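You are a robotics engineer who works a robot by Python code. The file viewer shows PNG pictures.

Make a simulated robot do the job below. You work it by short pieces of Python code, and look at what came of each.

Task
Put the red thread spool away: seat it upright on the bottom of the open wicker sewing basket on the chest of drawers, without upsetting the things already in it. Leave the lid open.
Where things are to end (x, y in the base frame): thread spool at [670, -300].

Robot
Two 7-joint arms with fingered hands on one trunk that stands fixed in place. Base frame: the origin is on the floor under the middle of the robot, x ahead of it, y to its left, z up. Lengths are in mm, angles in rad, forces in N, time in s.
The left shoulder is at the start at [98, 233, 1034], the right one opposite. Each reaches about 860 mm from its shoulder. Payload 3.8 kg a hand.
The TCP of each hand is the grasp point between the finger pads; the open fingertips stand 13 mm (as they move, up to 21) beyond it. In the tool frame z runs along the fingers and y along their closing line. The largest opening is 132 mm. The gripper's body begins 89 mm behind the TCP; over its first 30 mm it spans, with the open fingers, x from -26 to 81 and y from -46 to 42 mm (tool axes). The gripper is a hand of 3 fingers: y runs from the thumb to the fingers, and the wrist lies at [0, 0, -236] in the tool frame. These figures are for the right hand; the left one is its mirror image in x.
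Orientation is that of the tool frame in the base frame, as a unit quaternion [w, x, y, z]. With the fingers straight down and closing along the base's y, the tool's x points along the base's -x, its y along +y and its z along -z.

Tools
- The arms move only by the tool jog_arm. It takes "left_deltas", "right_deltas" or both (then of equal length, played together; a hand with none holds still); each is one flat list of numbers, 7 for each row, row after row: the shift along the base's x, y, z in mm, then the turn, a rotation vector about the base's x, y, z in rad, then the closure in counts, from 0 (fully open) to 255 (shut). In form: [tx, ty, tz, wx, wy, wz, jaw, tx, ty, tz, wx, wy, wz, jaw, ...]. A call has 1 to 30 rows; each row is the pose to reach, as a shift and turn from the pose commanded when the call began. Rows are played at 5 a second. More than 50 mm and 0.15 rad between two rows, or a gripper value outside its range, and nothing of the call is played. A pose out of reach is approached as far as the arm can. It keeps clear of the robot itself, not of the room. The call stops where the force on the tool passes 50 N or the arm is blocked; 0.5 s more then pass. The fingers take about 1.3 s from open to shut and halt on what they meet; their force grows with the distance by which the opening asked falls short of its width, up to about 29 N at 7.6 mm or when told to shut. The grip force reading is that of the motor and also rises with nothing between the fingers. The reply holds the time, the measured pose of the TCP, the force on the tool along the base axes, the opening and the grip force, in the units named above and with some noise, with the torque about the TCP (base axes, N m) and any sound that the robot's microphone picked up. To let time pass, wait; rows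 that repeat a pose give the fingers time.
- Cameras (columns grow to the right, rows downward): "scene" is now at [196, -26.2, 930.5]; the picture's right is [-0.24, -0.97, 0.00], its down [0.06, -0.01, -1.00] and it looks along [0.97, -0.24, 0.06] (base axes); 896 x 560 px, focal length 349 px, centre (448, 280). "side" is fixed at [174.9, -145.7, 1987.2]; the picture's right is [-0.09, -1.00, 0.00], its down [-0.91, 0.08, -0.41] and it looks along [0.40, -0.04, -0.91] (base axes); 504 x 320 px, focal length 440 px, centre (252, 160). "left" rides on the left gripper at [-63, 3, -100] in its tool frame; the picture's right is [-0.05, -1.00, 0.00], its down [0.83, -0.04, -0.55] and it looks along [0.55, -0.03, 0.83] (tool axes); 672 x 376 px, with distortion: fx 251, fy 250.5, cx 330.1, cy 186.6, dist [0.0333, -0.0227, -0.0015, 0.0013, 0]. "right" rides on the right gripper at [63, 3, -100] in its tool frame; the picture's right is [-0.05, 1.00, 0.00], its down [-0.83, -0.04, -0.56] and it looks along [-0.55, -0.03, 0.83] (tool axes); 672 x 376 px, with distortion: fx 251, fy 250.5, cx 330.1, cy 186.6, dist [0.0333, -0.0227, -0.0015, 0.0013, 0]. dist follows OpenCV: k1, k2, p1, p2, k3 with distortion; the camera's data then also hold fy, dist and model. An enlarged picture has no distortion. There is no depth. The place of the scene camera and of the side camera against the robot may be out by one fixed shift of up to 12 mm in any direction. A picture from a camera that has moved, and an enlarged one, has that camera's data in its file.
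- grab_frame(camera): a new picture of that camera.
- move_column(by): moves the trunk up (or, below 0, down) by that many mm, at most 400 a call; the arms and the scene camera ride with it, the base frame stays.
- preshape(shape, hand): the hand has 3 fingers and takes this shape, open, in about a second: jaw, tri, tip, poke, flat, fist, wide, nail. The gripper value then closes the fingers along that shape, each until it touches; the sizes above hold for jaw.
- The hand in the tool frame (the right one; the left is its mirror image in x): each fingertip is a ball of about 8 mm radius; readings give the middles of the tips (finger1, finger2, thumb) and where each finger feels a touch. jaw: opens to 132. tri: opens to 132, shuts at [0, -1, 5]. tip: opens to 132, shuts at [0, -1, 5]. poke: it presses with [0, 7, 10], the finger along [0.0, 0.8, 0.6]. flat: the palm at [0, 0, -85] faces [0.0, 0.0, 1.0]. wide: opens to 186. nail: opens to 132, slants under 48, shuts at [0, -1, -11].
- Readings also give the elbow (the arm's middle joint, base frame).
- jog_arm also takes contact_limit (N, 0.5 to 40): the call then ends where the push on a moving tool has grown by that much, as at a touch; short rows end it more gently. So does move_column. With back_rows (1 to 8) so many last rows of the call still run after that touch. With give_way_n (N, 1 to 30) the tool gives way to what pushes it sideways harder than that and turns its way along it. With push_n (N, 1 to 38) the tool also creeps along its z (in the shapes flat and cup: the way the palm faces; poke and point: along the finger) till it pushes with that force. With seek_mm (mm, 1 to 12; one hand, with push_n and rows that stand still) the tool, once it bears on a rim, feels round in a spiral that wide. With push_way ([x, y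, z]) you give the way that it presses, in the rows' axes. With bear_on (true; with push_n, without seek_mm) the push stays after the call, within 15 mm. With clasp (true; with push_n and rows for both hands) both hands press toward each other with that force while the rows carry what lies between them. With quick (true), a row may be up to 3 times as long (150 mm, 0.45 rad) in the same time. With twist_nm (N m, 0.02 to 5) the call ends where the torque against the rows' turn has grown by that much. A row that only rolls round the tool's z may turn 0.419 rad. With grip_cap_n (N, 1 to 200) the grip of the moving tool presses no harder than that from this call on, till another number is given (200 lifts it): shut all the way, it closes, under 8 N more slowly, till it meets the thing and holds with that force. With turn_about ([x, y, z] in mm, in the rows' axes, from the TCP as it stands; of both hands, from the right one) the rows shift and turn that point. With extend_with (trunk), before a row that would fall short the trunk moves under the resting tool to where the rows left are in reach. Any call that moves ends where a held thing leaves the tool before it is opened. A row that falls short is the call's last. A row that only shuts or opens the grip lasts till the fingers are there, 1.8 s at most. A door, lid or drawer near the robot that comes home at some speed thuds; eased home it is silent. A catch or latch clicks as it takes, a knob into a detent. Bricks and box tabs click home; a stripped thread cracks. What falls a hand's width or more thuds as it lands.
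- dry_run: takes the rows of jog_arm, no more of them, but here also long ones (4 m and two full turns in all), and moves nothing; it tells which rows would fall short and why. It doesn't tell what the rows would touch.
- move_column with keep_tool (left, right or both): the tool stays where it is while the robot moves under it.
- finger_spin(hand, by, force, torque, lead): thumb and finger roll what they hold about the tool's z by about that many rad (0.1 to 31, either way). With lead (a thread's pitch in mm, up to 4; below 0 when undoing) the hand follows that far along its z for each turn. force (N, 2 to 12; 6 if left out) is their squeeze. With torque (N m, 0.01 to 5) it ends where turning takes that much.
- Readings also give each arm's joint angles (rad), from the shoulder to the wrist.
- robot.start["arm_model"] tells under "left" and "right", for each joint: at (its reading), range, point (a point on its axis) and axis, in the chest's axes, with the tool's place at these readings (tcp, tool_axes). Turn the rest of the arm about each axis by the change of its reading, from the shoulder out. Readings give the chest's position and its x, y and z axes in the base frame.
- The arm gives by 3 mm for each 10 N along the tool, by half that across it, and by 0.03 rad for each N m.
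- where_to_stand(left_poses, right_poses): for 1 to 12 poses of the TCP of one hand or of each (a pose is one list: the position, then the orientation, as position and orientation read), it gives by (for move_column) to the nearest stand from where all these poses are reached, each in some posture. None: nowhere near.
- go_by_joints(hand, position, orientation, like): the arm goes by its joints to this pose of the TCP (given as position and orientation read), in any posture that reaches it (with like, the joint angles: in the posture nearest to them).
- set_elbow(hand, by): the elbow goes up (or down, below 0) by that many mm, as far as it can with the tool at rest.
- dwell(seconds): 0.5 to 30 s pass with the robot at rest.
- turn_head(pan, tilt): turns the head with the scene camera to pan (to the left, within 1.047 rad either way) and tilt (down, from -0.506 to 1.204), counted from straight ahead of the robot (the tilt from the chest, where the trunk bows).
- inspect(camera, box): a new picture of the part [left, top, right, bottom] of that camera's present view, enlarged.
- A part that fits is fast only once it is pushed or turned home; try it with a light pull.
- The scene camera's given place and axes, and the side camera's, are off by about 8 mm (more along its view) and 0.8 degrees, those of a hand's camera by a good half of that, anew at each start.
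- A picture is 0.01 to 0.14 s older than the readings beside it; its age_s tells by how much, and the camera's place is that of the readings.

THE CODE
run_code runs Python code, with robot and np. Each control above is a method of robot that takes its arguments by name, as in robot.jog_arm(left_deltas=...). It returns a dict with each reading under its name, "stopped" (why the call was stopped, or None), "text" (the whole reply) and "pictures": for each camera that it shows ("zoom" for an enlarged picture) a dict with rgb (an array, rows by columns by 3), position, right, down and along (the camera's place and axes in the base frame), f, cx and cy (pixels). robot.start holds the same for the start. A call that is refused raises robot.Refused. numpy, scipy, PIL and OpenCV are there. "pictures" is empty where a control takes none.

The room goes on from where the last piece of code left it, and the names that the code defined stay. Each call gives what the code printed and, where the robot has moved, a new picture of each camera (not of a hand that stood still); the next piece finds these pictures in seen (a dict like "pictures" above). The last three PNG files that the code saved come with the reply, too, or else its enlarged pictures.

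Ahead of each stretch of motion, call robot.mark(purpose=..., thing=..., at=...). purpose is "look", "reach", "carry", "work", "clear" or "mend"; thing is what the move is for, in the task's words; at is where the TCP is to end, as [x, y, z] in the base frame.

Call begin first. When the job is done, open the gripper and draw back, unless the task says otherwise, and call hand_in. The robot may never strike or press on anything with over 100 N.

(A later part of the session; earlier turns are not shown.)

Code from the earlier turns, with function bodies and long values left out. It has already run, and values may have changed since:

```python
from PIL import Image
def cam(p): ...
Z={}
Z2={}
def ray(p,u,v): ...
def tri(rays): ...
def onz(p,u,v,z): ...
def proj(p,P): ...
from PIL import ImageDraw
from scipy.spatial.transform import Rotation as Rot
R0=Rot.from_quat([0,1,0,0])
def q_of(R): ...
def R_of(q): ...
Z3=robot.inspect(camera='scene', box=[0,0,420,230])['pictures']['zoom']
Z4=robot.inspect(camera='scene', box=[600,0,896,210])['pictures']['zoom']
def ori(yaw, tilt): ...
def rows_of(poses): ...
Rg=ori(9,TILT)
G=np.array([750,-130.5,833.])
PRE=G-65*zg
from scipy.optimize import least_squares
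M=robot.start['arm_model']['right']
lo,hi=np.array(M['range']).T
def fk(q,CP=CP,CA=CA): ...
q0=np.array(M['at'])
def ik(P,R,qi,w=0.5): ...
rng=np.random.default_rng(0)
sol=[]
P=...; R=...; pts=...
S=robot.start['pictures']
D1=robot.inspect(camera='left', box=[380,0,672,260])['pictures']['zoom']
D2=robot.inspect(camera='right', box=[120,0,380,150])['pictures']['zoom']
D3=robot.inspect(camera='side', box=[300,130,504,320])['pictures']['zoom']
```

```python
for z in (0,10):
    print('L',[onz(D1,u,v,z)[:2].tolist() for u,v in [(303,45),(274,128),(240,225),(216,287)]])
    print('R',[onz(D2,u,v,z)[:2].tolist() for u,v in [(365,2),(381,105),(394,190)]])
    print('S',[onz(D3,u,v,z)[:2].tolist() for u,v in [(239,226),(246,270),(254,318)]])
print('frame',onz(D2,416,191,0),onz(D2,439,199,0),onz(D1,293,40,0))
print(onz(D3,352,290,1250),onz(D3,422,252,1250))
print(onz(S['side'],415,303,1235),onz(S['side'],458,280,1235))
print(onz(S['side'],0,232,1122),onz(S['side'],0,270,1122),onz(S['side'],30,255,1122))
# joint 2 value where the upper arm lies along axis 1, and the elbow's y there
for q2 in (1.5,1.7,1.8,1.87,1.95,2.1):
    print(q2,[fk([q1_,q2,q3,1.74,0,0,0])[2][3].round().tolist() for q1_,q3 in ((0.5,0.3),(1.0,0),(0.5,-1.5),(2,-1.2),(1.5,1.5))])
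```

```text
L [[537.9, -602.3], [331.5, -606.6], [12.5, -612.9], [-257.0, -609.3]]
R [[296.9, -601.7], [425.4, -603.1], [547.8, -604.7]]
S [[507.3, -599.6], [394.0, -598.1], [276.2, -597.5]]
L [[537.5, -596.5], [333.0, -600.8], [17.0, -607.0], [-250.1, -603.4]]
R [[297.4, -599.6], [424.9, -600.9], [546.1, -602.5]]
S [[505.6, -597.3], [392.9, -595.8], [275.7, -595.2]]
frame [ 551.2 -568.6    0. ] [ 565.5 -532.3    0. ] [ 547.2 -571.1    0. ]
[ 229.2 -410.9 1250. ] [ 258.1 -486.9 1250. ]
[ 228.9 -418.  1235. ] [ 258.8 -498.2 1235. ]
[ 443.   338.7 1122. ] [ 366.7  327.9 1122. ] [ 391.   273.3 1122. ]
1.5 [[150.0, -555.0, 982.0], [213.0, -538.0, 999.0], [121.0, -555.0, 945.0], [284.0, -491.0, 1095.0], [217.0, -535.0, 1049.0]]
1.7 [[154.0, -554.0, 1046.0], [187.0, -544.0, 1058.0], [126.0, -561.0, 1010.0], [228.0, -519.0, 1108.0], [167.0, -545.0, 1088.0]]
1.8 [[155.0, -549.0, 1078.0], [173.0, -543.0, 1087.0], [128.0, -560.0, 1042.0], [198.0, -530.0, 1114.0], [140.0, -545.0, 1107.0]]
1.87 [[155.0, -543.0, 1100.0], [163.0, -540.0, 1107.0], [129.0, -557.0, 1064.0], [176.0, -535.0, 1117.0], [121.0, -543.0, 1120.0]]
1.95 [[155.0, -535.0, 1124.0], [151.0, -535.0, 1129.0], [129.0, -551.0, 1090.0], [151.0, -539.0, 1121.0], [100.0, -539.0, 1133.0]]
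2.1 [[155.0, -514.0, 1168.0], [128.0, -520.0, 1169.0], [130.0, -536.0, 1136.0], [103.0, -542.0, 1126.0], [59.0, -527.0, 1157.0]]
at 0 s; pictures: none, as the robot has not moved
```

```python
from scipy.optimize import minimize
def path(q1,n=13):
    out=[fk(q0+s*(q1-q0)) for s in np.linspace(0,1,n)]
    return np.array([o[0] for o in out]),[o[1] for o in out],np.array([o[2] for o in out])
def cost(q1,q2max):
    T,Rs,pts=path(q1)
    L=np.linalg.norm(np.diff(T,axis=0),axis=1).sum()+np.linalg.norm(T[-1]-PRE)
    A=sum((Rs[i+1]*Rs[i].inv()).magnitude() for i in range(len(Rs)-1))+(Rg*Rs[-1].inv()).magnitude()
    c=L+150*A+15*(-pts[:,3,1].min()-535)
    c+=5*max(0,-pts[:,5,1].min()-470)+5*max(0,950-T[:,2].min())+2000*max(0,q1[1]-q2max)
    return c
best={}
for q2max in (1.5,1.3,1.15):
    s=minimize(cost,[2.1,q2max,-1.3,1.6,-1.4,1.3,2.3],args=(q2max,),method='Powell',bounds=list(zip(lo+.15,hi-.15)),options=dict(maxfev=2500))
    q1=s.x;best[q2max]=q1;T,Rs,pts=path(q1,9);print(q2max,q1.round(2),round(s.fun))
    for i in range(9): print('  ',T[i].round(),Rs[i].apply([0,0,1]).round(2),Rs[i].apply([0,1,0]).round(2),'elb',pts[i,3].round(),'wr',pts[i,5].round())
```

```text
1.5 [ 2.19  1.5  -1.32  1.72 -1.38  1.3   2.18] 690
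   [ 424. -361. 1029.] [ 0. -0. -1.] [ 0.  1. -0.] elb [ 150. -475. 1224.] wr [ 424. -361. 1265.]
   [ 435. -394. 1022.] [ 0.09  0.07 -0.99] [0.09 0.99 0.07] elb [ 135. -500. 1198.] wr [ 414. -409. 1257.]
   [ 451. -413. 1007.] [ 0.16  0.13 -0.98] [0.13 0.98 0.15] elb [ 132. -520. 1168.] wr [ 412. -444. 1239.]
   [ 472. -416.  988.] [ 0.21  0.19 -0.96] [0.14 0.96 0.22] elb [ 141. -533. 1139.] wr [ 422. -461. 1215.]
   [ 499. -404.  970.] [ 0.25  0.24 -0.94] [0.12 0.96 0.27] elb [ 162. -538. 1115.] wr [ 440. -459. 1192.]
   [ 528. -377.  956.] [ 0.27  0.27 -0.92] [0.07 0.95 0.29] elb [ 191. -536. 1099.] wr [ 463. -439. 1174.]
   [ 557. -340.  950.] [ 0.29  0.27 -0.92] [-0.    0.96  0.29] elb [ 223. -525. 1094.] wr [ 487. -404. 1166.]
   [ 582. -297.  953.] [ 0.32  0.26 -0.91] [-0.09  0.97  0.24] elb [ 256. -507. 1101.] wr [ 506. -358. 1168.]
   [ 604. -255.  964.] [ 0.37  0.21 -0.9 ] [-0.18  0.97  0.16] elb [ 283. -483. 1121.] wr [ 517. -305. 1178.]
1.3 [ 2.22  1.3  -1.3   1.6  -1.4   1.3   2.26] 750
   [ 424. -361. 1029.] [ 0. -0. -1.] [ 0.  1. -0.] elb [ 150. -475. 1224.] wr [ 424. -361. 1265.]
   [ 440. -395. 1022.] [ 0.1   0.09 -0.99] [0.1  0.99 0.1 ] elb [ 136. -504. 1192.] wr [ 415. -417. 1256.]
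   [ 461. -413. 1005.] [ 0.18  0.18 -0.97] [0.16 0.97 0.21] elb [ 138. -526. 1155.] wr [ 418. -455. 1233.]
   [ 489. -410.  983.] [ 0.23  0.26 -0.94] [0.17 0.94 0.3 ] elb [ 156. -537. 1121.] wr [ 435. -470. 1205.]
   [ 522. -387.  964.] [ 0.26  0.31 -0.91] [0.14 0.92 0.36] elb [ 186. -538. 1094.] wr [ 461. -461. 1180.]
   [ 557. -347.  952.] [ 0.27  0.35 -0.9 ] [0.09 0.92 0.38] elb [ 224. -528. 1079.] wr [ 493. -429. 1164.]
   [ 589. -295.  950.] [ 0.29  0.35 -0.89] [0.01 0.93 0.37] elb [ 265. -507. 1078.] wr [ 522. -378. 1161.]
   [ 616. -237.  959.] [ 0.32  0.32 -0.89] [-0.09  0.95  0.31] elb [ 302. -477. 1094.] wr [ 541. -313. 1170.]
   [ 636. -182.  978.] [ 0.37  0.26 -0.89] [-0.19  0.96  0.2 ] elb [ 331. -439. 1123.] wr [ 547. -243. 1188.]
1.15 [ 2.39  1.15 -1.39  1.56 -1.44  1.49  2.4 ] 803
   [ 424. -361. 1029.] [ 0. -0. -1.] [ 0.  1. -0.] elb [ 150. -475. 1224.] wr [ 424. -361. 1265.]
   [ 436. -399. 1021.] [ 0.09  0.1  -0.99] [0.12 0.99 0.11] elb [ 136. -508. 1187.] wr [ 415. -422. 1255.]
   [ 456. -414. 1001.] [ 0.15  0.19 -0.97] [0.18 0.96 0.22] elb [ 142. -530. 1145.] wr [ 420. -460. 1230.]
   [ 485. -405.  977.] [ 0.18  0.27 -0.95] [0.2  0.93 0.31] elb [ 167. -539. 1108.] wr [ 443. -470. 1200.]
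   [ 519. -372.  958.] [ 0.18  0.32 -0.93] [0.17 0.92 0.35] elb [ 206. -534. 1082.] wr [ 476. -449. 1177.]
   [ 554. -322.  950.] [ 0.18  0.33 -0.93] [0.11 0.93 0.35] elb [ 252. -515. 1073.] wr [ 511. -400. 1168.]
   [ 583. -262.  955.] [ 0.19  0.29 -0.94] [0.03 0.95 0.3 ] elb [ 297. -483. 1084.] wr [ 537. -331. 1176.]
   [ 604. -201.  973.] [ 0.24  0.21 -0.95] [-0.06  0.98  0.2 ] elb [ 332. -441. 1113.] wr [ 547. -251. 1197.]
   [ 619. -148. 1003.] [ 0.35  0.09 -0.93] [-0.14  0.99  0.04] elb [ 352. -393. 1157.] wr [ 538. -168. 1224.]
at 0 s; pictures: none, as the robot has not moved
```

```python
q1=(best[1.5]+best[1.3])/2
W,RW,_=fk(q1);T,Rs,pts=path(q1,25);print(W,q1.round(2),pts[:,3,1].min(),pts[:,5,1].min(),T[:,2].min())
robot.mark(purpose='reach',thing='red thread spool',at=[round(float(x)) for x in W])
r=robot.go_by_joints(hand='right',position=[float(x) for x in W],orientation=[float(x) for x in q_of(RW)],like=[float(x) for x in q1])
print(r['text'])
```

```text
[ 621.42583606 -219.39468204  971.31089804] [ 2.21  1.4  -1.31  1.66 -1.39  1.3   2.22] -538.6111355148071 -466.3377995544765 950.0541819301218
t: 3.9
left_position: [438.0, 31.4, 992.8]
left_orientation: [0.0, 0.0, 1.0, 0.0]
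left_wrist_force: [-0.1, 1.0, 0.8]
left_moment: [0.02, 0.02, -0.04]
left_width: 131.6
left_grip_force: 0.0
left_shape: jaw
left_fingertips: [[-12.2, 74.4, 4.5], [11.5, 73.8, 4.8], [0.0, -75.0, 3.4]]
left_joint angles: [2.264, 0.831, -1.025, 1.766, -1.239, 1.89, -0.04]
left_elbow: [398.7, 309.2, 1127.1]
right_position: [621.7, -219.3, 971.3]
right_orientation: [0.201, -0.074, 0.971, 0.106]
right_wrist_force: [0.5, 0.5, 0.1]
right_moment: [0.0, -0.01, 0.02]
right_width: 131.7
right_grip_force: 0.1
right_shape: jaw
right_fingertips: [[12.3, 74.2, 4.7], [-12.4, 74.9, 5.4], [0.6, -74.9, 4.6]]
right_joint angles: [2.15, 1.388, -1.243, 1.663, -1.415, 1.323, 2.224]
right_elbow: [314.4, -461.4, 1116.3]
trunk travel left (down, up): [-325.0, 157.0]
chest position: [51.4, 0.5, 1027.6]
chest axes: [[0.8596, 0.0, -0.511], [0.0, 1.0, -0.0001], [0.511, 0.0001, 0.8596]]
head pan, tilt: [-0.239, -0.063]
at 4 s; pictures: scene, right, side
```

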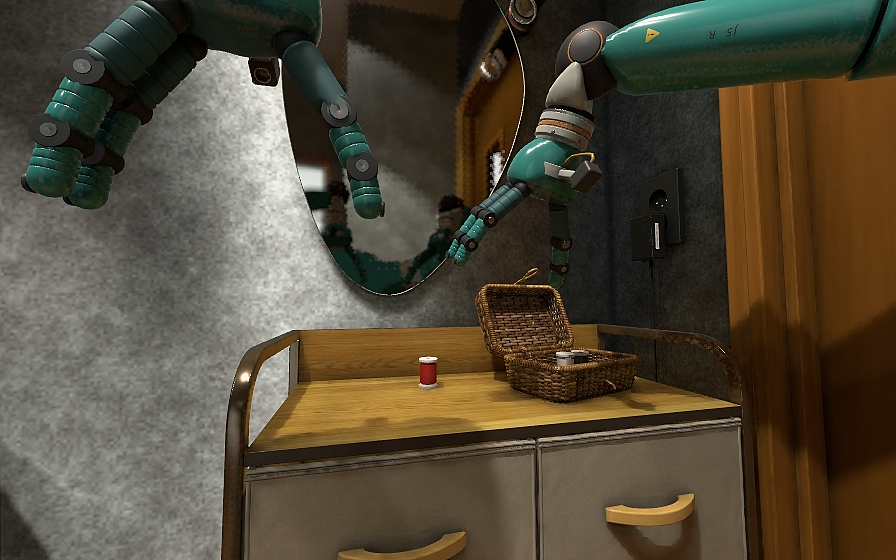

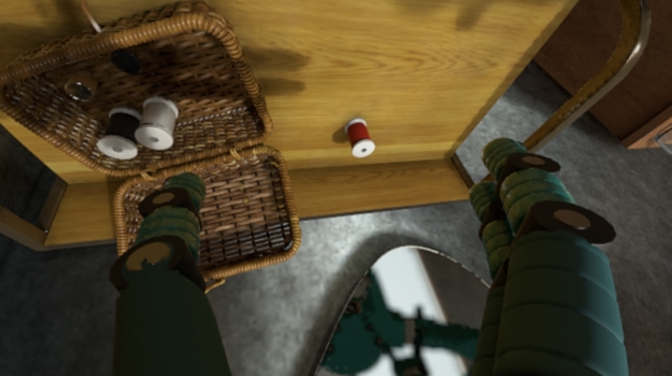

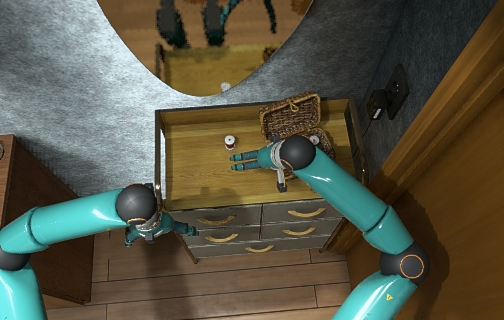

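```python
cmdP=W.copy();cmdR=RW
A1=robot.inspect(camera='right', box=[320,105,400,170])['pictures']['zoom']
A2=robot.inspect(camera='right', box=[0,0,320,200])['pictures']['zoom']
A3=robot.inspect(camera='scene', box=[400,170,640,410])['pictures']['zoom']
for A in (A1,A2,A3): print(cam(A))
for tilt in (12,16,20,24,28):
    R_=ori(9,tilt);z_=R_.apply([0,0,1]);Rp=ori(25,tilt)
    r=robot.dry_run(right_deltas=rows_of([(G-60*z_,R_,130),(G,R_,130),(G+[-5,0,25],R_,255),(G+[-35,-30,75],R_,255),([670,-300,915],Rp,255),([670,-300,840],Rp,255)]))
    print(tilt,r['text'].split('\n')[0])
```

```text
{'position': [524.8, -245.7, 1035.5], 'right': [-0.1373, 0.9705, 0.1982], 'down': [0.5546, -0.0904, 0.8273], 'along': [0.8207, 0.2235, -0.5258], 'f': 1462.6, 'cx': 162.4, 'cy': 474.1, 'age_s': 0.031}
{'position': [524.8, -245.7, 1035.5], 'right': [-0.1373, 0.9705, 0.1982], 'down': [0.5546, -0.0904, 0.8273], 'along': [0.8207, 0.2235, -0.5258], 'f': 440.6, 'cx': 658.3, 'cy': 352.4, 'age_s': 0.031}
{'position': [196.1, -26.0, 933.3], 'right': [-0.2365, -0.9716, 0.0001], 'down': [0.0604, -0.0148, -0.9981], 'along': [0.9698, -0.236, 0.0622], 'f': 813.9, 'cx': 280.0, 'cy': 256.7, 'age_s': 0.014}
12 every row is in reach
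16 every row is in reach
20 every row is in reach
24 every row is in reach
28 every row is in reach
at 4 s; pictures: scene, side, 083_zoom.png, 084_zoom.png, 085_zoom.png
```

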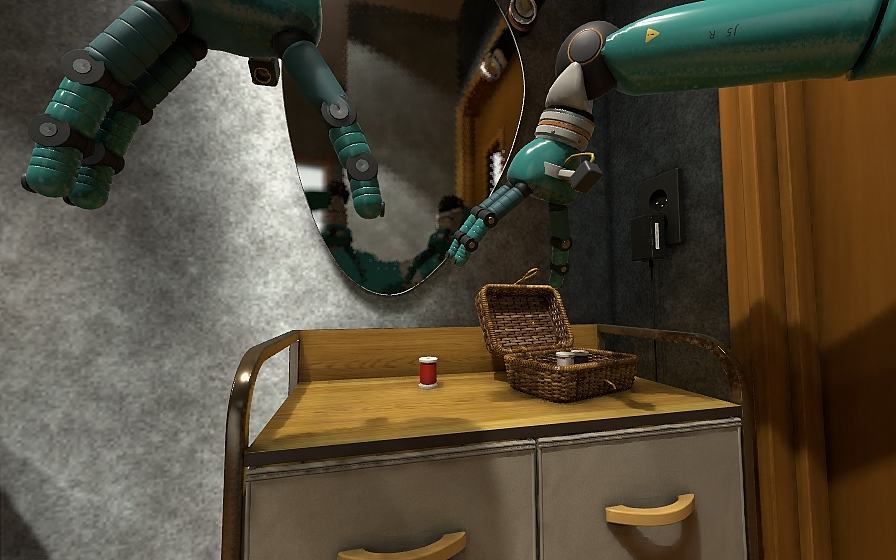

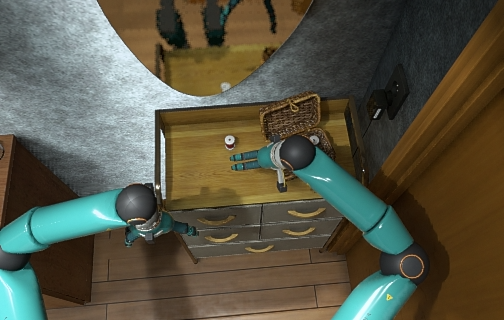

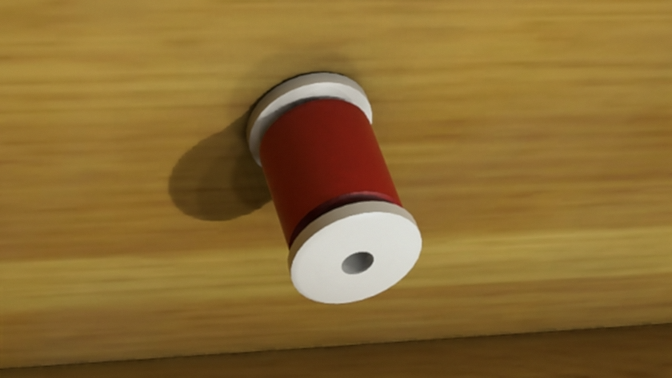

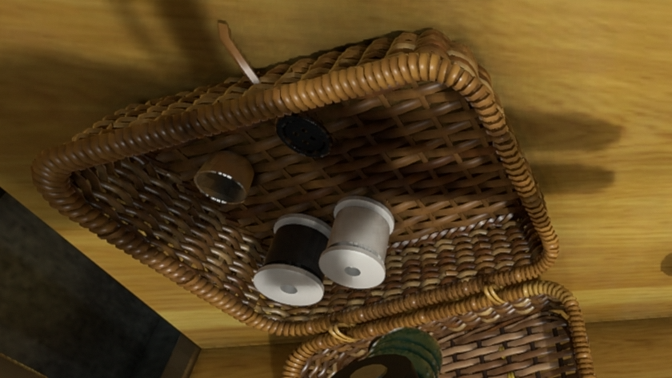

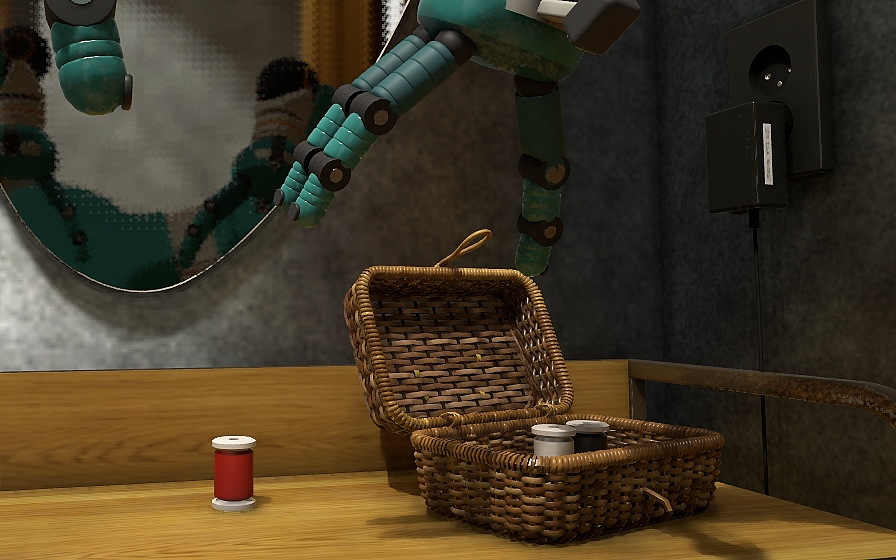

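```python
print('red',tri([ray(A1,357,263),ray(Z['right'],501,167)]),tri([ray(A1,357,263),ray(Z['side'],105.5,159),ray(Z2['scene'],383,197)]))
print('white',tri([ray(A2,352,271),ray(Z2['right'],333,269)]))
print('black',tri([ray(A2,289,289),ray(Z2['right'],257,289)]))
def tips(r,h='right'):
    R=R_of(r[h+'_orientation']);return np.array(r[h+'_position'])+R.apply(np.array(r[h+'_fingertips']))
rW=r_W=None
PW=np.array([621.7,-219.3,971.3]);ft=np.array([[12.3,74.2,4.7],[-12.4,74.9,5.4],[0.6,-74.9,4.6]])
TW=PW+RW.apply(ft)
print('tips in A3',[proj(A3,t).round(1) for t in TW])
T0=np.array([423.3,-362.4,1029.2])+R0.apply(ft)
print('tips in Z4',[proj(Z4,t).round(1) for t in T0])
B1=robot.inspect(camera='right', box=[130,150,250,230])['pictures']['zoom']
B2=robot.inspect(camera='right', box=[450,125,590,225])['pictures']['zoom']
B3=robot.inspect(camera='side', box=[215,125,295,185])['pictures']['zoom']
def show(p,pts,name,rad=8,s=1):
    im=Image.fromarray(p['rgb']);im=im.resize((im.width*s,im.height*s),Image.LANCZOS);dr=ImageDraw.Draw(im)
    for t in pts:
        u,v=proj(p,t)*s;dd=(np.array(t)-p['position'])@np.array(p['along']);rr=rad*p['f']/dd*s
        dr.ellipse([u-rr,v-rr,u+rr,v+rr],outline='yellow');dr.point((u,v),fill='red')
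    if name: im.save(name)
    return im
a=show(B1,TW,None);b=show(B2,TW,None);im=Image.new('RGB',(a.width*2,a.height));im.paste(a,(0,0));im.paste(b,(a.width,0));im.save('a.png')
show(A3,TW,'b.png');show(B3,TW,'c.png',s=2)
```

```text
red (array([ 750.7, -132.4,  842.9]), [1.0, 1.0]) (array([ 750.6, -130.1,  842.7]), [1.4, 0.6, 1.8])
white (array([ 708.6, -343.8,  852.6]), [1.1, 1.1])
black (array([ 719.3, -376.6,  853. ]), [1.3, 1.3])
tips in A3 [array([324.2, 225.8]), array([306.6, 212.4]), array([533.8, 274. ])]
tips in Z4 [array([387.3, 487.2]), array([312.7, 514.5]), array([697.8, 532.7])]
at 4 s; pictures: a.png, b.png, c.png
```

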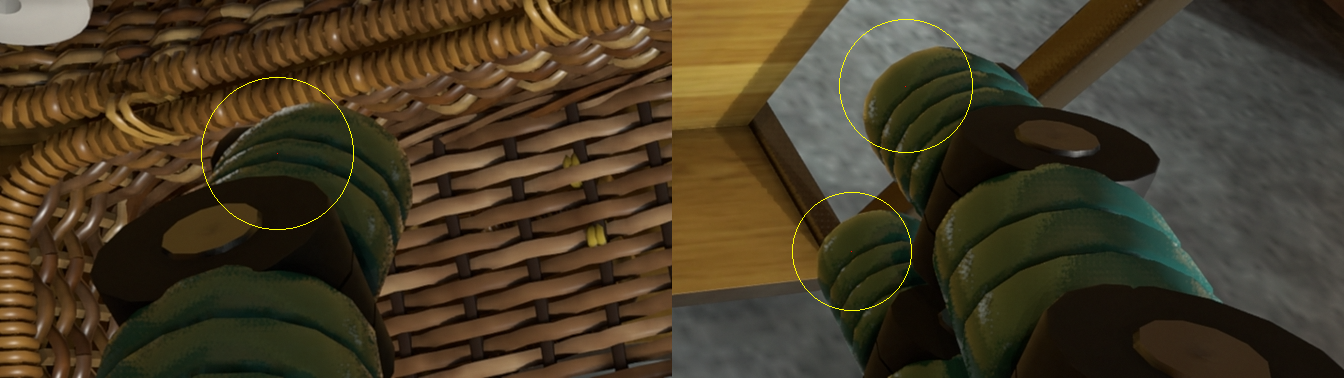

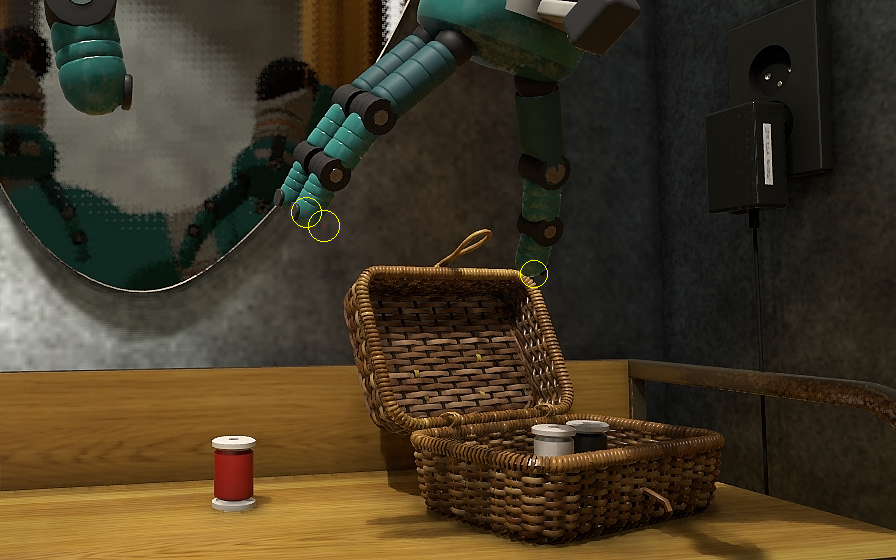

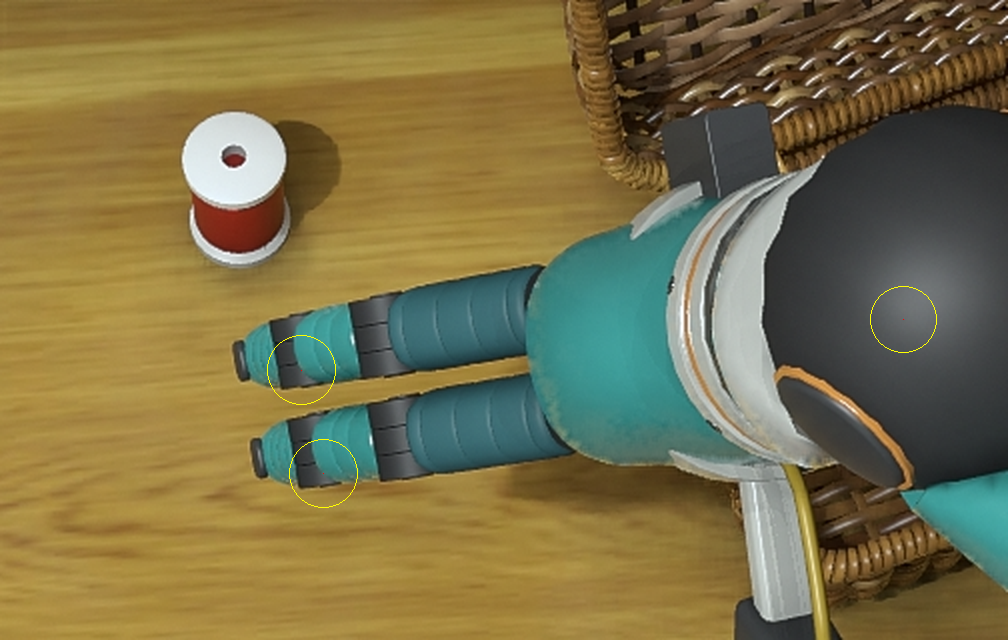

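```python
from scipy.spatial.transform import Slerp
def smooth(s): return s*s*(3-2*s)
def move(poses,**kw):
    global cmdP,cmdR
    r=robot.jog_arm(right_deltas=rows_of(poses),**kw)
    if r['stopped'] is None: cmdP=np.array(poses[-1][0],float);cmdR=poses[-1][1]
    else: cmdP=np.array(r['right_position'],float);cmdR=R_of(r['right_orientation'])
    print('\n'.join(l for l in r['text'].split('\n') if not l.startswith(('left_','head','trunk','chest axes'))));print('stopped',r['stopped'])
    return r
def bez(pts,s):
    pts=[np.array(p,float) for p in pts]
    while len(pts)>1: pts=[a*(1-s)+b*s for a,b in zip(pts[:-1],pts[1:])]
    return pts[0]
TILT=16
Rg=ori(9,TILT);zg=Rg.apply([0,0,1])
G=np.array([749,-136,831.]);PRE=G-42*zg;print(PRE)
sl=Slerp([0,1],Rot.concatenate([cmdR,Rg]));N=9
poses=[]
for i in range(1,N+1):
    s=smooth(i/N);poses.append((bez([cmdP,PRE-50*zg,PRE],s),sl(s),min(135,135*i/6)))
print(robot.dry_run(right_deltas=rows_of(poses))['text'])
robot.mark(purpose='reach',thing='red thread spool',at=[round(float(x)) for x in PRE])
r=move(poses)
```

```text
[ 737.56576029 -137.81100566  871.37299123]
every row is in reach
right fingertips at the last pose, as now bent (base frame): [[716.0, -66.0, 863.0], [739.0, -63.0, 870.0], [750.0, -212.0, 868.0]]
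t: 6.1
right_position: [737.6, -138.2, 872.6]
right_orientation: [0.138, -0.078, 0.987, 0.011]
right_wrist_force: [0.5, -0.7, 0.7]
right_moment: [0.0, 0.03, 0.03]
right_width: 62.0
right_grip_force: 0.0
right_shape: jaw
right_fingertips: [[12.0, 39.0, 5.1], [-11.8, 38.4, 4.7], [0.4, -40.6, 3.8]]
right_joint angles: [2.154, 0.756, -1.381, 0.883, -1.569, 1.382, 2.026]
right_elbow: [410.8, -293.1, 1076.0]
right joints allow a turn about the tool's z of: [0.873, -4.887]
chest position: [51.8, 0.6, 1027.4]
stopped None
at 6 s; pictures: scene, right, side
```

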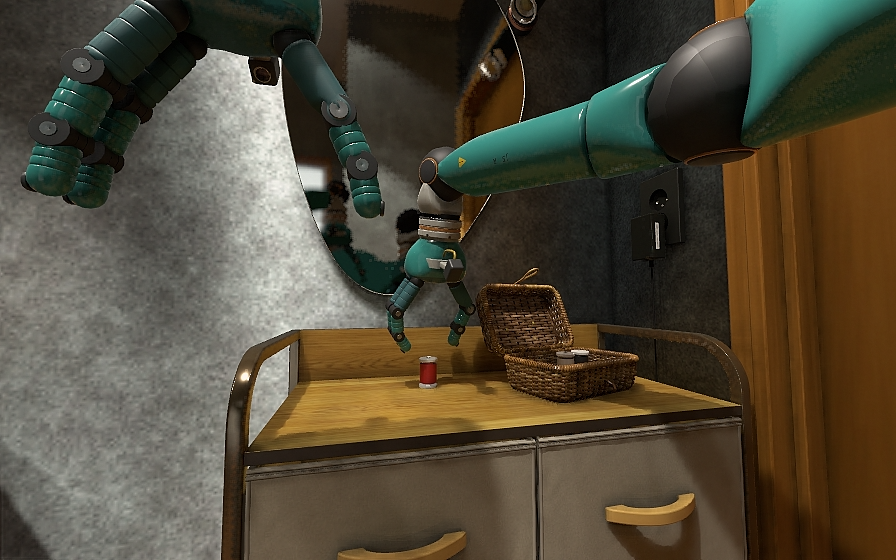

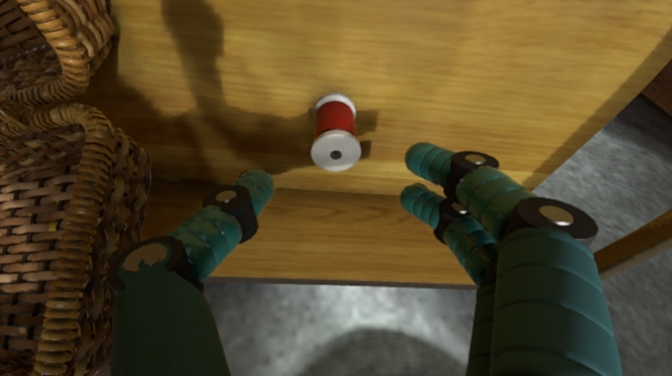

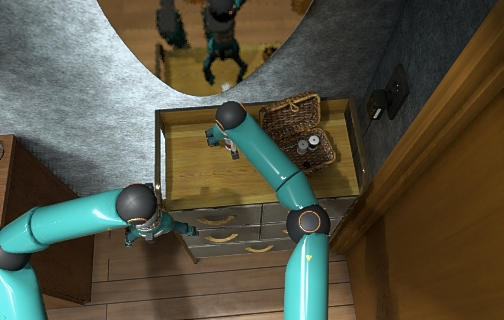

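```python
rPRE=r;TP=tips(r);print(TP)
C1=robot.inspect(camera='right', box=[220,80,460,230])['pictures']['zoom']
C2=robot.inspect(camera='scene', box=[360,270,500,400])['pictures']['zoom']
for C in (C1,C2): print(cam(C),[proj(C,t).round(1) for t in TP])
show(C1,TP,'a.png',s=2);show(C2,TP,'b.png',s=2)
```

```text
[[ 721.4578989  -101.27589597  864.41140344]
 [ 744.04702777  -98.29138379  871.32399657]
 [ 744.62759486 -178.19185486  868.82846777]]
{'position': [649.5, -147.1, 951.9], 'right': [-0.108, 0.994, 0.014], 'down': [0.6447, 0.0593, 0.7622], 'along': [0.7568, 0.0914, -0.6472], 'f': 634.0, 'cx': 311.9, 'cy': 267.8, 'age_s': 0.035} [array([512.9, 171.1]), array([495.8, 279.8]), array([ 93.5, 248. ])]
{'position': [196.4, -25.9, 933.0], 'right': [-0.2365, -0.9716, 0.0003], 'down': [0.06, -0.0149, -0.9981], 'along': [0.9698, -0.236, 0.0618], 'f': 1502.6, 'cx': 525.5, 'cy': 43.1, 'age_s': 0.018} [array([379. , 333.7]), array([362.1, 306.7]), array([574.3, 307.6])]
at 6 s; pictures: a.png, b.png
```

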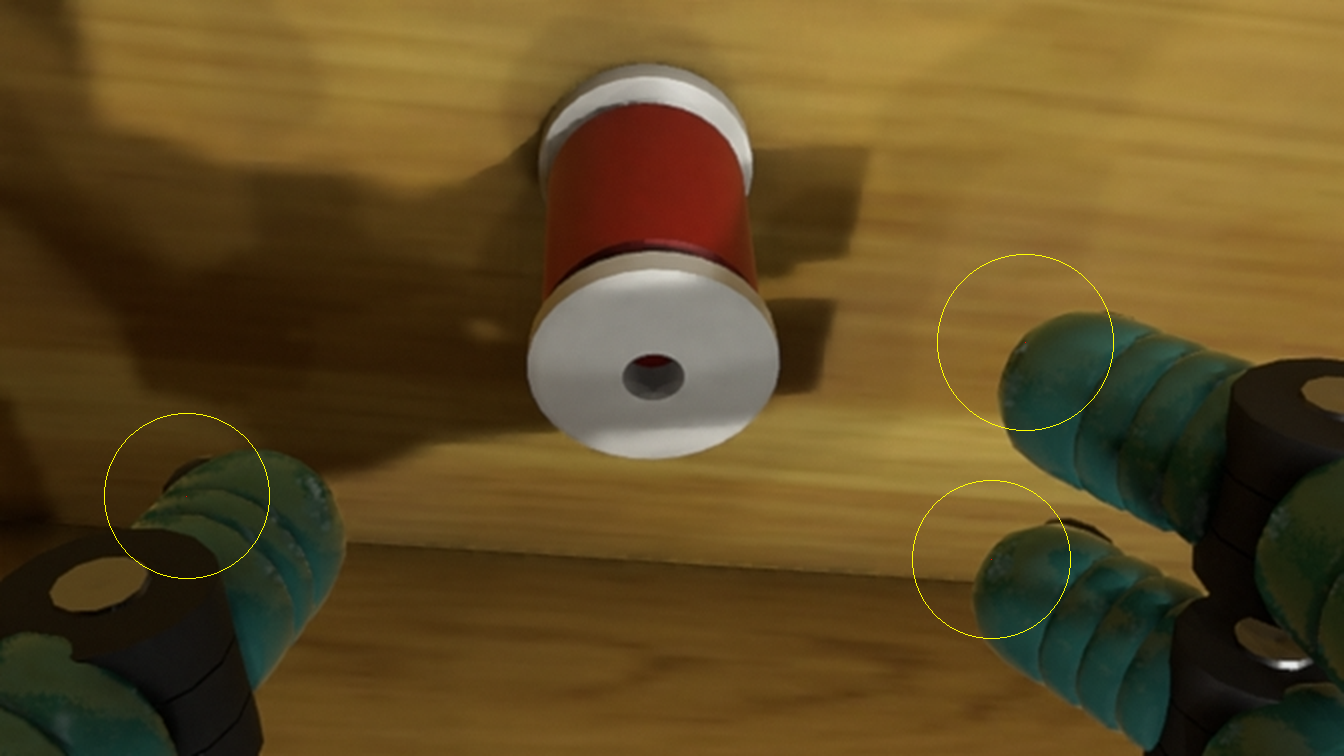

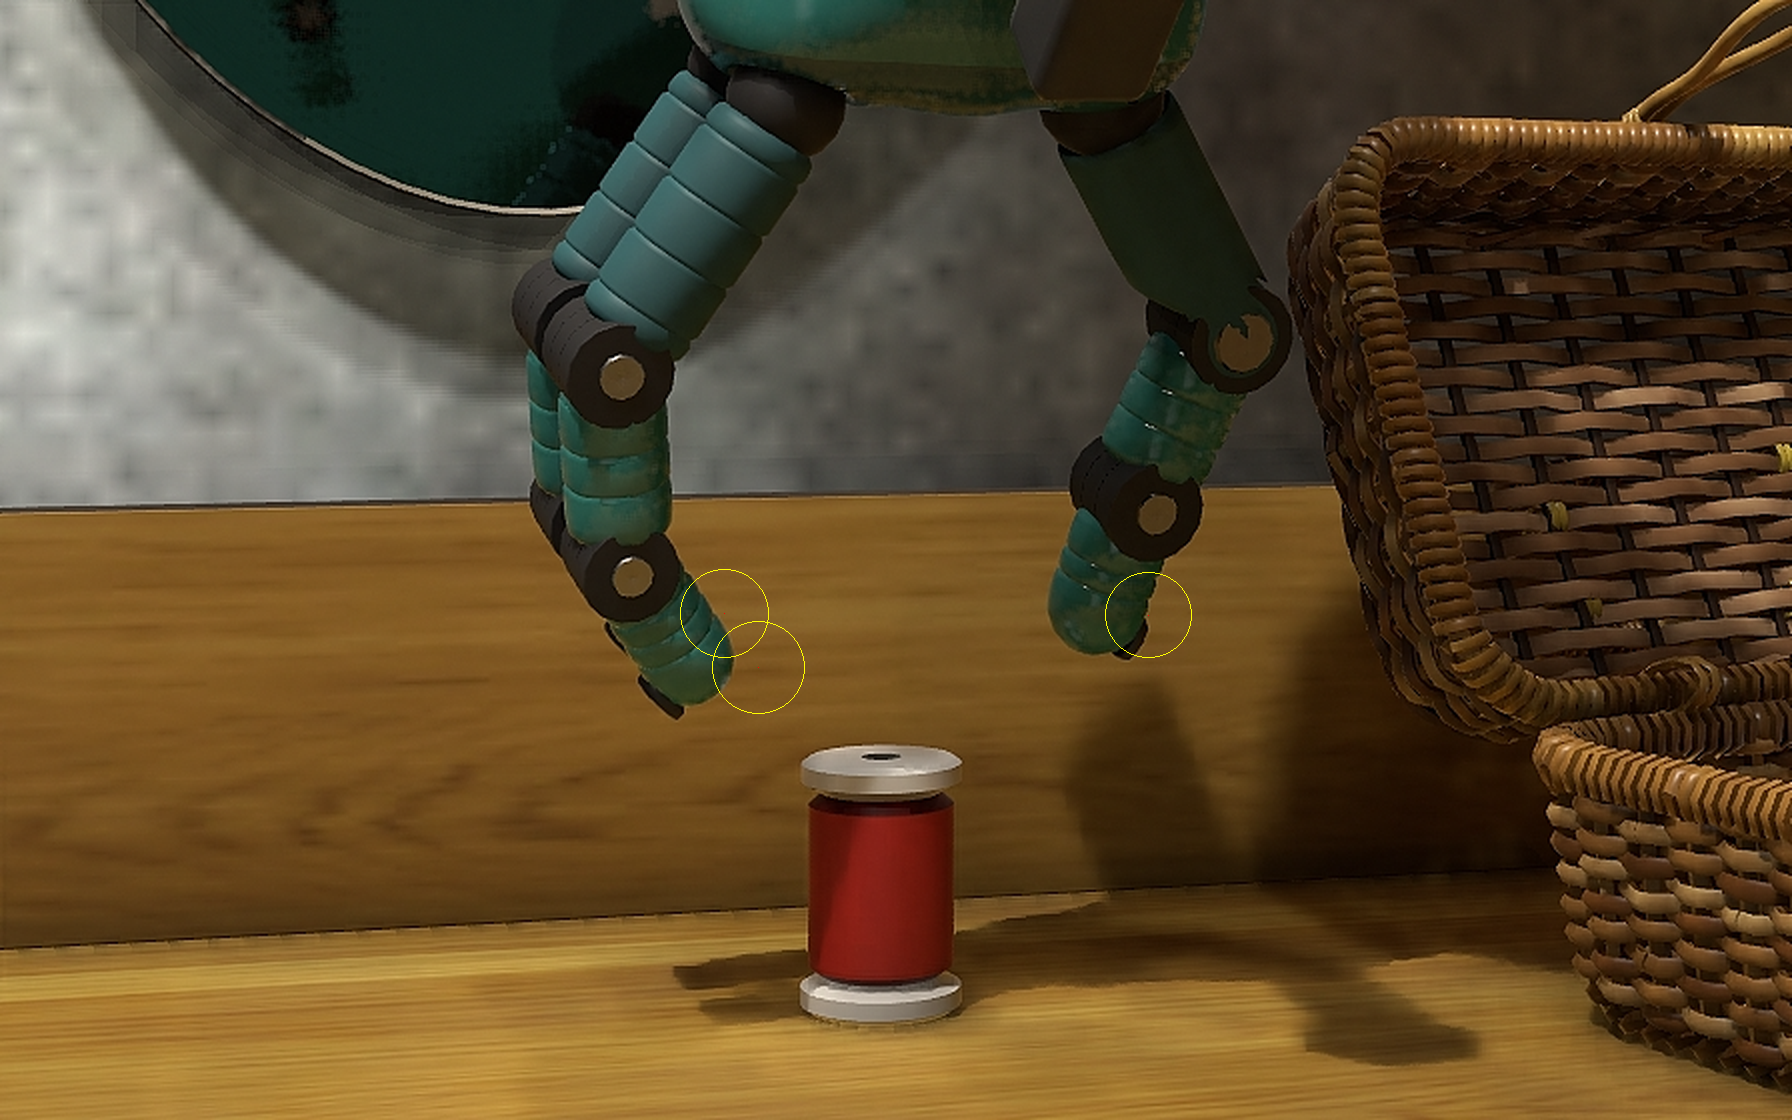

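```python
R_PRE=R_of(rPRE['right_orientation'])
def corr(p,x,kind):
    # x: 18 numbers; scene, side (base axes), hand camera (its own axes)
    p=dict(p);B=np.array([p['right'],p['down'],p['along']],float)
    if kind=='scene': t,w=x[0:3],x[3:6]
    elif kind=='side': t,w=x[6:9],x[9:12]
    else: t,w=B.T@x[12:15],B.T@x[15:18]
    p['position']=np.array(p['position'])+t
    B=Rot.from_rotvec(w).apply(B);p['right'],p['down'],p['along']=B
    return p
names=['red','white','black','hingeL','hingeR','thimble','loop']
init=dict(red=[750,-135,840],white=[710,-346,850],black=[720,-380,850],hingeL=[730,-280,855],hingeR=[754,-366,857],thimble=[682,-390,824],loop=[745,-320,985])
obs=[(Z2['scene'],'scene','red',(383,197),3),(C2,'scene','red',(440.5,378.5),1.5),(B3,'side','red',(117,78),1.5),(Z['right'],'h','red',(501,167),1.5),(A1,'h','red',(357,263),3),(C1,'h','red',(326.5,188),2),
(Z['scene'],'scene','white',(568,317),1.5),(Z2['side'],'side','white',(253,119),1.5),(Z2['right'],'h','white',(333,269),2),(A2,'h','white',(352,271),1.5),
(Z['scene'],'scene','black',(618,312),1.5),(Z2['side'],'side','black',(307,98),1.5),(Z2['right'],'h','black',(257,289),2),(A2,'h','black',(289,289),1.5),
(Z['scene'],'scene','hingeL',(418,303),5),(Z2['side'],'side','hingeL',(137,96),4),(Z2['right'],'h','hingeL',(488,300),5),(A2,'h','hingeL',(493,295),4),
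(Z['scene'],'scene','hingeR',(555,290),5),(Z2['side'],'side','hingeR',(277,45),4),(Z2['right'],'h','hingeR',(288,345),5),(A2,'h','hingeR',(338,334),4),
(Z2['side'],'side','thimble',(332,180),2),(Z2['right'],'h','thimble',(226,178),3),(A2,'h','thimble',(221,185),3),
(Z['scene'],'scene','loop',(470,30),6),(Z['side'],'side','loop',(299,75),4),(Z['right'],'h','loop',(305,362),6)]
TL=np.array([438.2,31.4,993])+R0.apply(np.array([[-12.2,74.4,4.5],[11.5,73.8,4.8],[0,-75,3.4]]))
kn=[(C1,'h',TP[0],(542,197),5),(C1,'h',TP[1],(526,300),5),(C1,'h',TP[2],(131,266),5),(C2,'scene',TP[0],(345,331),3),(C2,'scene',TP[2],(546,306),3),
(Z4,'scene',T0[0],(425,440),5),(Z4,'scene',T0[1],(348,467),5),(Z4,'scene',T0[2],(750,485),6),(Z3,'scene',TL[2],(784,428),5),
(A3,'scene',TW[0],(311,212),3),(A3,'scene',TW[2],(533,260),3),(B3,'side',TW[0],(145,226),3),(B3,'side',TW[1],(136,177),3)]
def res(v):
    x=v[:18];P={n:v[18+3*i:21+3*i] for i,n in enumerate(names)};o=[]
    for p,k,n,uv,s in obs: o+=list((proj(corr(p,x,k),P[n])-uv)/s)
    for p,k,Q,uv,s in kn: o+=list((proj(corr(p,x,k),Q)-uv)/s)
    o+=list(x[0:3]/10)+list(x[3:6]/.012)+list(x[6:9]/10)+list(x[9:12]/.012)+list(x[12:15]/4)+list(x[15:18]/.007)
    return np.array(o)
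s=least_squares(res,np.r_[np.zeros(18),np.concatenate([init[n] for n in names])],x_scale='jac',loss='soft_l1')
X=s.x[:18];print(X.reshape(6,3).round(4));PT={n:s.x[18+3*i:21+3*i] for i,n in enumerate(names)}
for n in names: print(n,PT[n].round(1))
print(s.fun.round(1))
for z in (841,844,847):
    print(z,'side',[onz(corr(Z2['side'],X,'side'),u,v,z)[:2].tolist() for u,v in [(85,150),(110,212),(135,265),(200,280),(290,246),(380,214),(400,160),(355,68),(300,48),(170,96)]])
    print(z,'hand',[onz(corr(A2,X,'h'),u,v,z)[:2].tolist() for u,v in [(543,225),(515,165),(485,105),(390,72),(260,103),(110,145),(500,285),(400,310)]])
```

```text
[[ 24.5554 -13.0859  -3.0872]
 [  0.006    0.002   -0.0051]
 [  0.809   -5.0596  -3.9248]
 [ -0.0001   0.004   -0.0038]
 [ -6.6462  -3.3302   0.8405]
 [  0.0033   0.0078  -0.0034]]
red [ 742.8 -137.9  843.8]
white [ 706.9 -346.7  848.6]
black [ 718.1 -379.7  848.2]
hingeL [ 723.9 -281.2  854.8]
hingeR [ 749.7 -367.4  855. ]
thimble [ 674.6 -391.   824.8]
loop [ 743.2 -320.5  980.9]
[-0.   0.3  0.2  0.1  0.   0.  -0.2  0.4  1.1  1.4 -0.3 -0.4  0.1 -0.   0.1  0.1  0.  -0.3  0.2  0.4 -0.2 -0.2 -0.3 -0.2 -0.2 -1.  -0.3  0.2 -0.2  0.2  0.4
  0.4 -0.1  0.2  0.3  0.2  0.2 -0.   0.6  0.3 -0.1 -0.   0.8  0.2 -0.4  0.  -0.2 -0.5 -0.2  0.6 -0.   0.1  0.5 -0.1  0.5 -0.1  0.8 -1.  -0.3 -0.1 -2.   0.1
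 -0.5 -0.1  1.5 -1.3  0.2 -0.8 -1.4  0.6  0.7  1.1  0.7 -0.3 -0.9 -0.3 -0.5  0.9  0.4  0.4 -0.3 -0.6  2.5 -1.3 -0.3  0.5  0.2 -0.4  0.1 -0.5 -0.4 -0.   0.3
 -0.3 -1.7 -0.8  0.2  0.5  1.1 -0.5]
841 side [[699.5, -247.9], [659.2, -258.0], [625.3, -268.6], [612.9, -304.2], [628.9, -358.0], [644.0, -412.3], [676.7, -429.4], [738.3, -412.7], [754.5, -382.2], [729.9, -301.4]]
841 hand [[685.9, -251.0], [651.1, -261.1], [624.5, -269.7], [613.9, -300.8], [627.1, -348.0], [644.8, -404.1], [730.2, -278.8], [747.6, -337.9]]
844 side [[698.2, -247.6], [657.9, -257.7], [624.1, -268.3], [611.7, -303.8], [627.8, -357.5], [642.7, -411.7], [675.4, -428.6], [736.9, -412.0], [753.0, -381.6], [728.4, -301.0]]
844 hand [[683.4, -251.0], [649.1, -261.0], [622.9, -269.4], [612.5, -300.0], [625.5, -346.5], [642.9, -401.7], [727.0, -278.4], [744.1, -336.5]]
847 side [[696.8, -247.4], [656.6, -257.5], [622.9, -267.9], [610.6, -303.4], [626.6, -356.9], [641.5, -411.0], [674.1, -427.9], [735.4, -411.3], [751.4, -381.0], [726.9, -300.6]]
847 hand [[680.8, -251.0], [647.1, -260.8], [621.3, -269.1], [611.0, -299.3], [623.8, -344.9], [641.0, -399.2], [723.7, -277.9], [740.6, -335.2]]
at 6 s; pictures: none, as the robot has not moved
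```

```python
G=np.array([743,-138,838.])
for tilt in (8,10,12,14,16):
  for yaw in (106,92,-60,-74):
    R_=ori(9,tilt);Rp=ori(yaw,tilt)
    ps=[(G,R_,130),(G+[-5,0,25],R_,255),(G+[-40,-25,62],ori(9+(yaw-9)*.3,tilt),255),([670,-240,902],ori(9+(yaw-9)*.75,tilt),255),([670,-300,900],Rp,255),([670,-300,841],Rp,255)]
    r=robot.dry_run(right_deltas=rows_of(ps))
    print(tilt,yaw,r['text'].split('\n')[0][:150])
```

```text
8 106 every row is in reach
8 92 every row is in reach
8 -60 every row is in reach
8 -74 right hand would fall short: row 5, 6 (row 5: joint 3, 7 at its end (1 is at the shoulder); short by 19.0 mm and 0.122 rad; another posture of the arm
10 106 every row is in reach
10 92 every row is in reach
10 -60 every row is in reach
10 -74 right hand would fall short: row 5, 6 (row 5: joint 3, 7 at its end (1 is at the shoulder); short by 27.0 mm and 0.175 rad; another posture of the arm
12 106 every row is in reach
12 92 every row is in reach
12 -60 every row is in reach
12 -74 right hand would fall short: row 5, 6 (row 5: joint 3, 7 at its end (1 is at the shoulder); short by 35.0 mm and 0.227 rad; another posture of the arm
14 106 every row is in reach
14 92 every row is in reach
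14 -60 right hand would fall short: row 6 (row 6: joint 3, 7 at its end (1 is at the shoulder); short by 10.0 mm and 0.017 rad; another posture of the arm re
14 -74 right hand would fall short: row 5, 6 (row 5: joint 3, 7 at its end (1 is at the shoulder); short by 44.0 mm and 0.279 rad; another posture of the arm
16 106 every row is in reach
16 92 every row is in reach
16 -60 right hand would fall short: row 6 (row 6: joint 3, 7 at its end (1 is at the shoulder); short by 59.0 mm and 0.017 rad; another posture of the arm re
16 -74 right hand would fall short: row 4, 5, 6 (row 4: joint 6, 7 at its end (1 is at the shoulder); short by 6.0 mm and 0.035 rad; another posture of the a
at 6 s; pictures: scene, side
```

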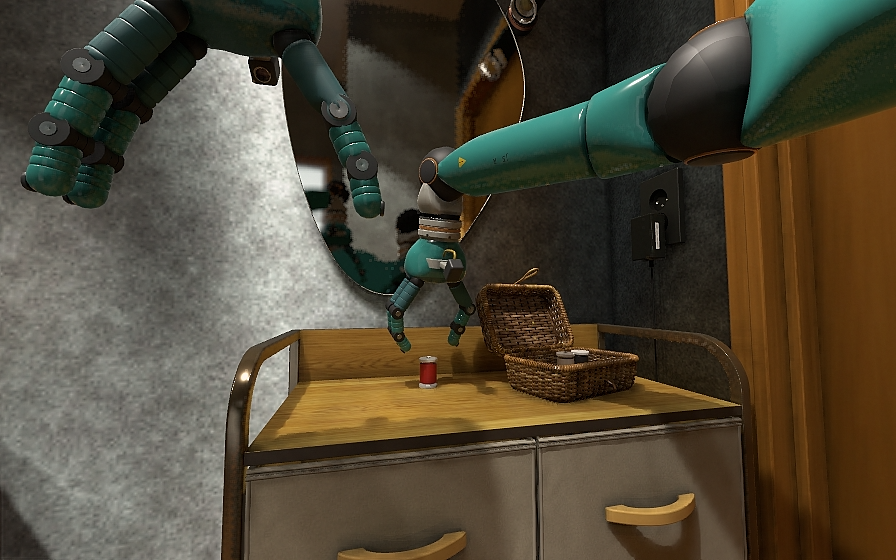

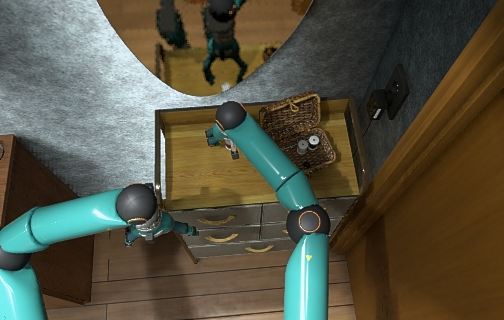

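```python
TILT=11;Rg=ori(9,TILT);G=np.array([743,-139,836.5])
CPn=np.array(rPRE['chest position']);qn=np.array(rPRE['right_joint angles'])
for P_,R_ in ((G,Rg),([670,-300,902],ori(102,TILT)),([670,-300,842],ori(102,TILT))):
    q,e=ik(np.array(P_),R_,qn);print(q.round(2),round(e,2))
sl=Slerp([0,1],Rot.concatenate([cmdR,Rg]));N=5
poses=[(cmdP+(G-cmdP)*smooth(i/N),sl(smooth(i/N)),135+20*i/N) for i in range(1,N+1)]
print(robot.dry_run(right_deltas=rows_of(poses))['text'])
robot.mark(purpose='reach',thing='red thread spool',at=[round(float(x)) for x in G])
r=move(poses)
E1=robot.inspect(camera='right', box=[220,100,460,250])['pictures']['zoom']
E2=robot.inspect(camera='scene', box=[370,300,490,400])['pictures']['zoom']
```

```text
[ 2.13  0.63 -1.38  0.64 -1.54  1.42  1.89] 0.0
[ 2.09  1.01 -1.23  0.73 -1.38  1.76  0.02] 0.01
[ 1.98  1.03 -1.23  0.81 -1.37  1.65  0.04] 0.0
every row is in reach
right fingertips at the last pose, as now bent (base frame): [[726.0, -102.0, 829.0], [749.0, -98.0, 834.0], [750.0, -178.0, 833.0]]
t: 7.4
right_position: [741.9, -138.7, 836.1]
right_orientation: [0.095, -0.079, 0.992, 0.005]
right_wrist_force: [-0.8, 0.5, 0.0]
right_moment: [0.05, 0.01, -0.04]
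right_width: 51.9
right_grip_force: 0.2
right_shape: jaw
right_fingertips: [[11.5, 34.5, 4.4], [-11.8, 34.3, 5.3], [0.2, -34.8, 4.6]]
right_joint angles: [2.126, 0.625, -1.386, 0.639, -1.541, 1.417, 1.894]
right_elbow: [418.6, -255.7, 1057.7]
right joints allow a turn about the tool's z of: [1.047, -4.887]
chest position: [51.7, 0.6, 1027.4]
stopped None
at 7 s; pictures: scene, right, side, 123_zoom.png, 124_zoom.png
```

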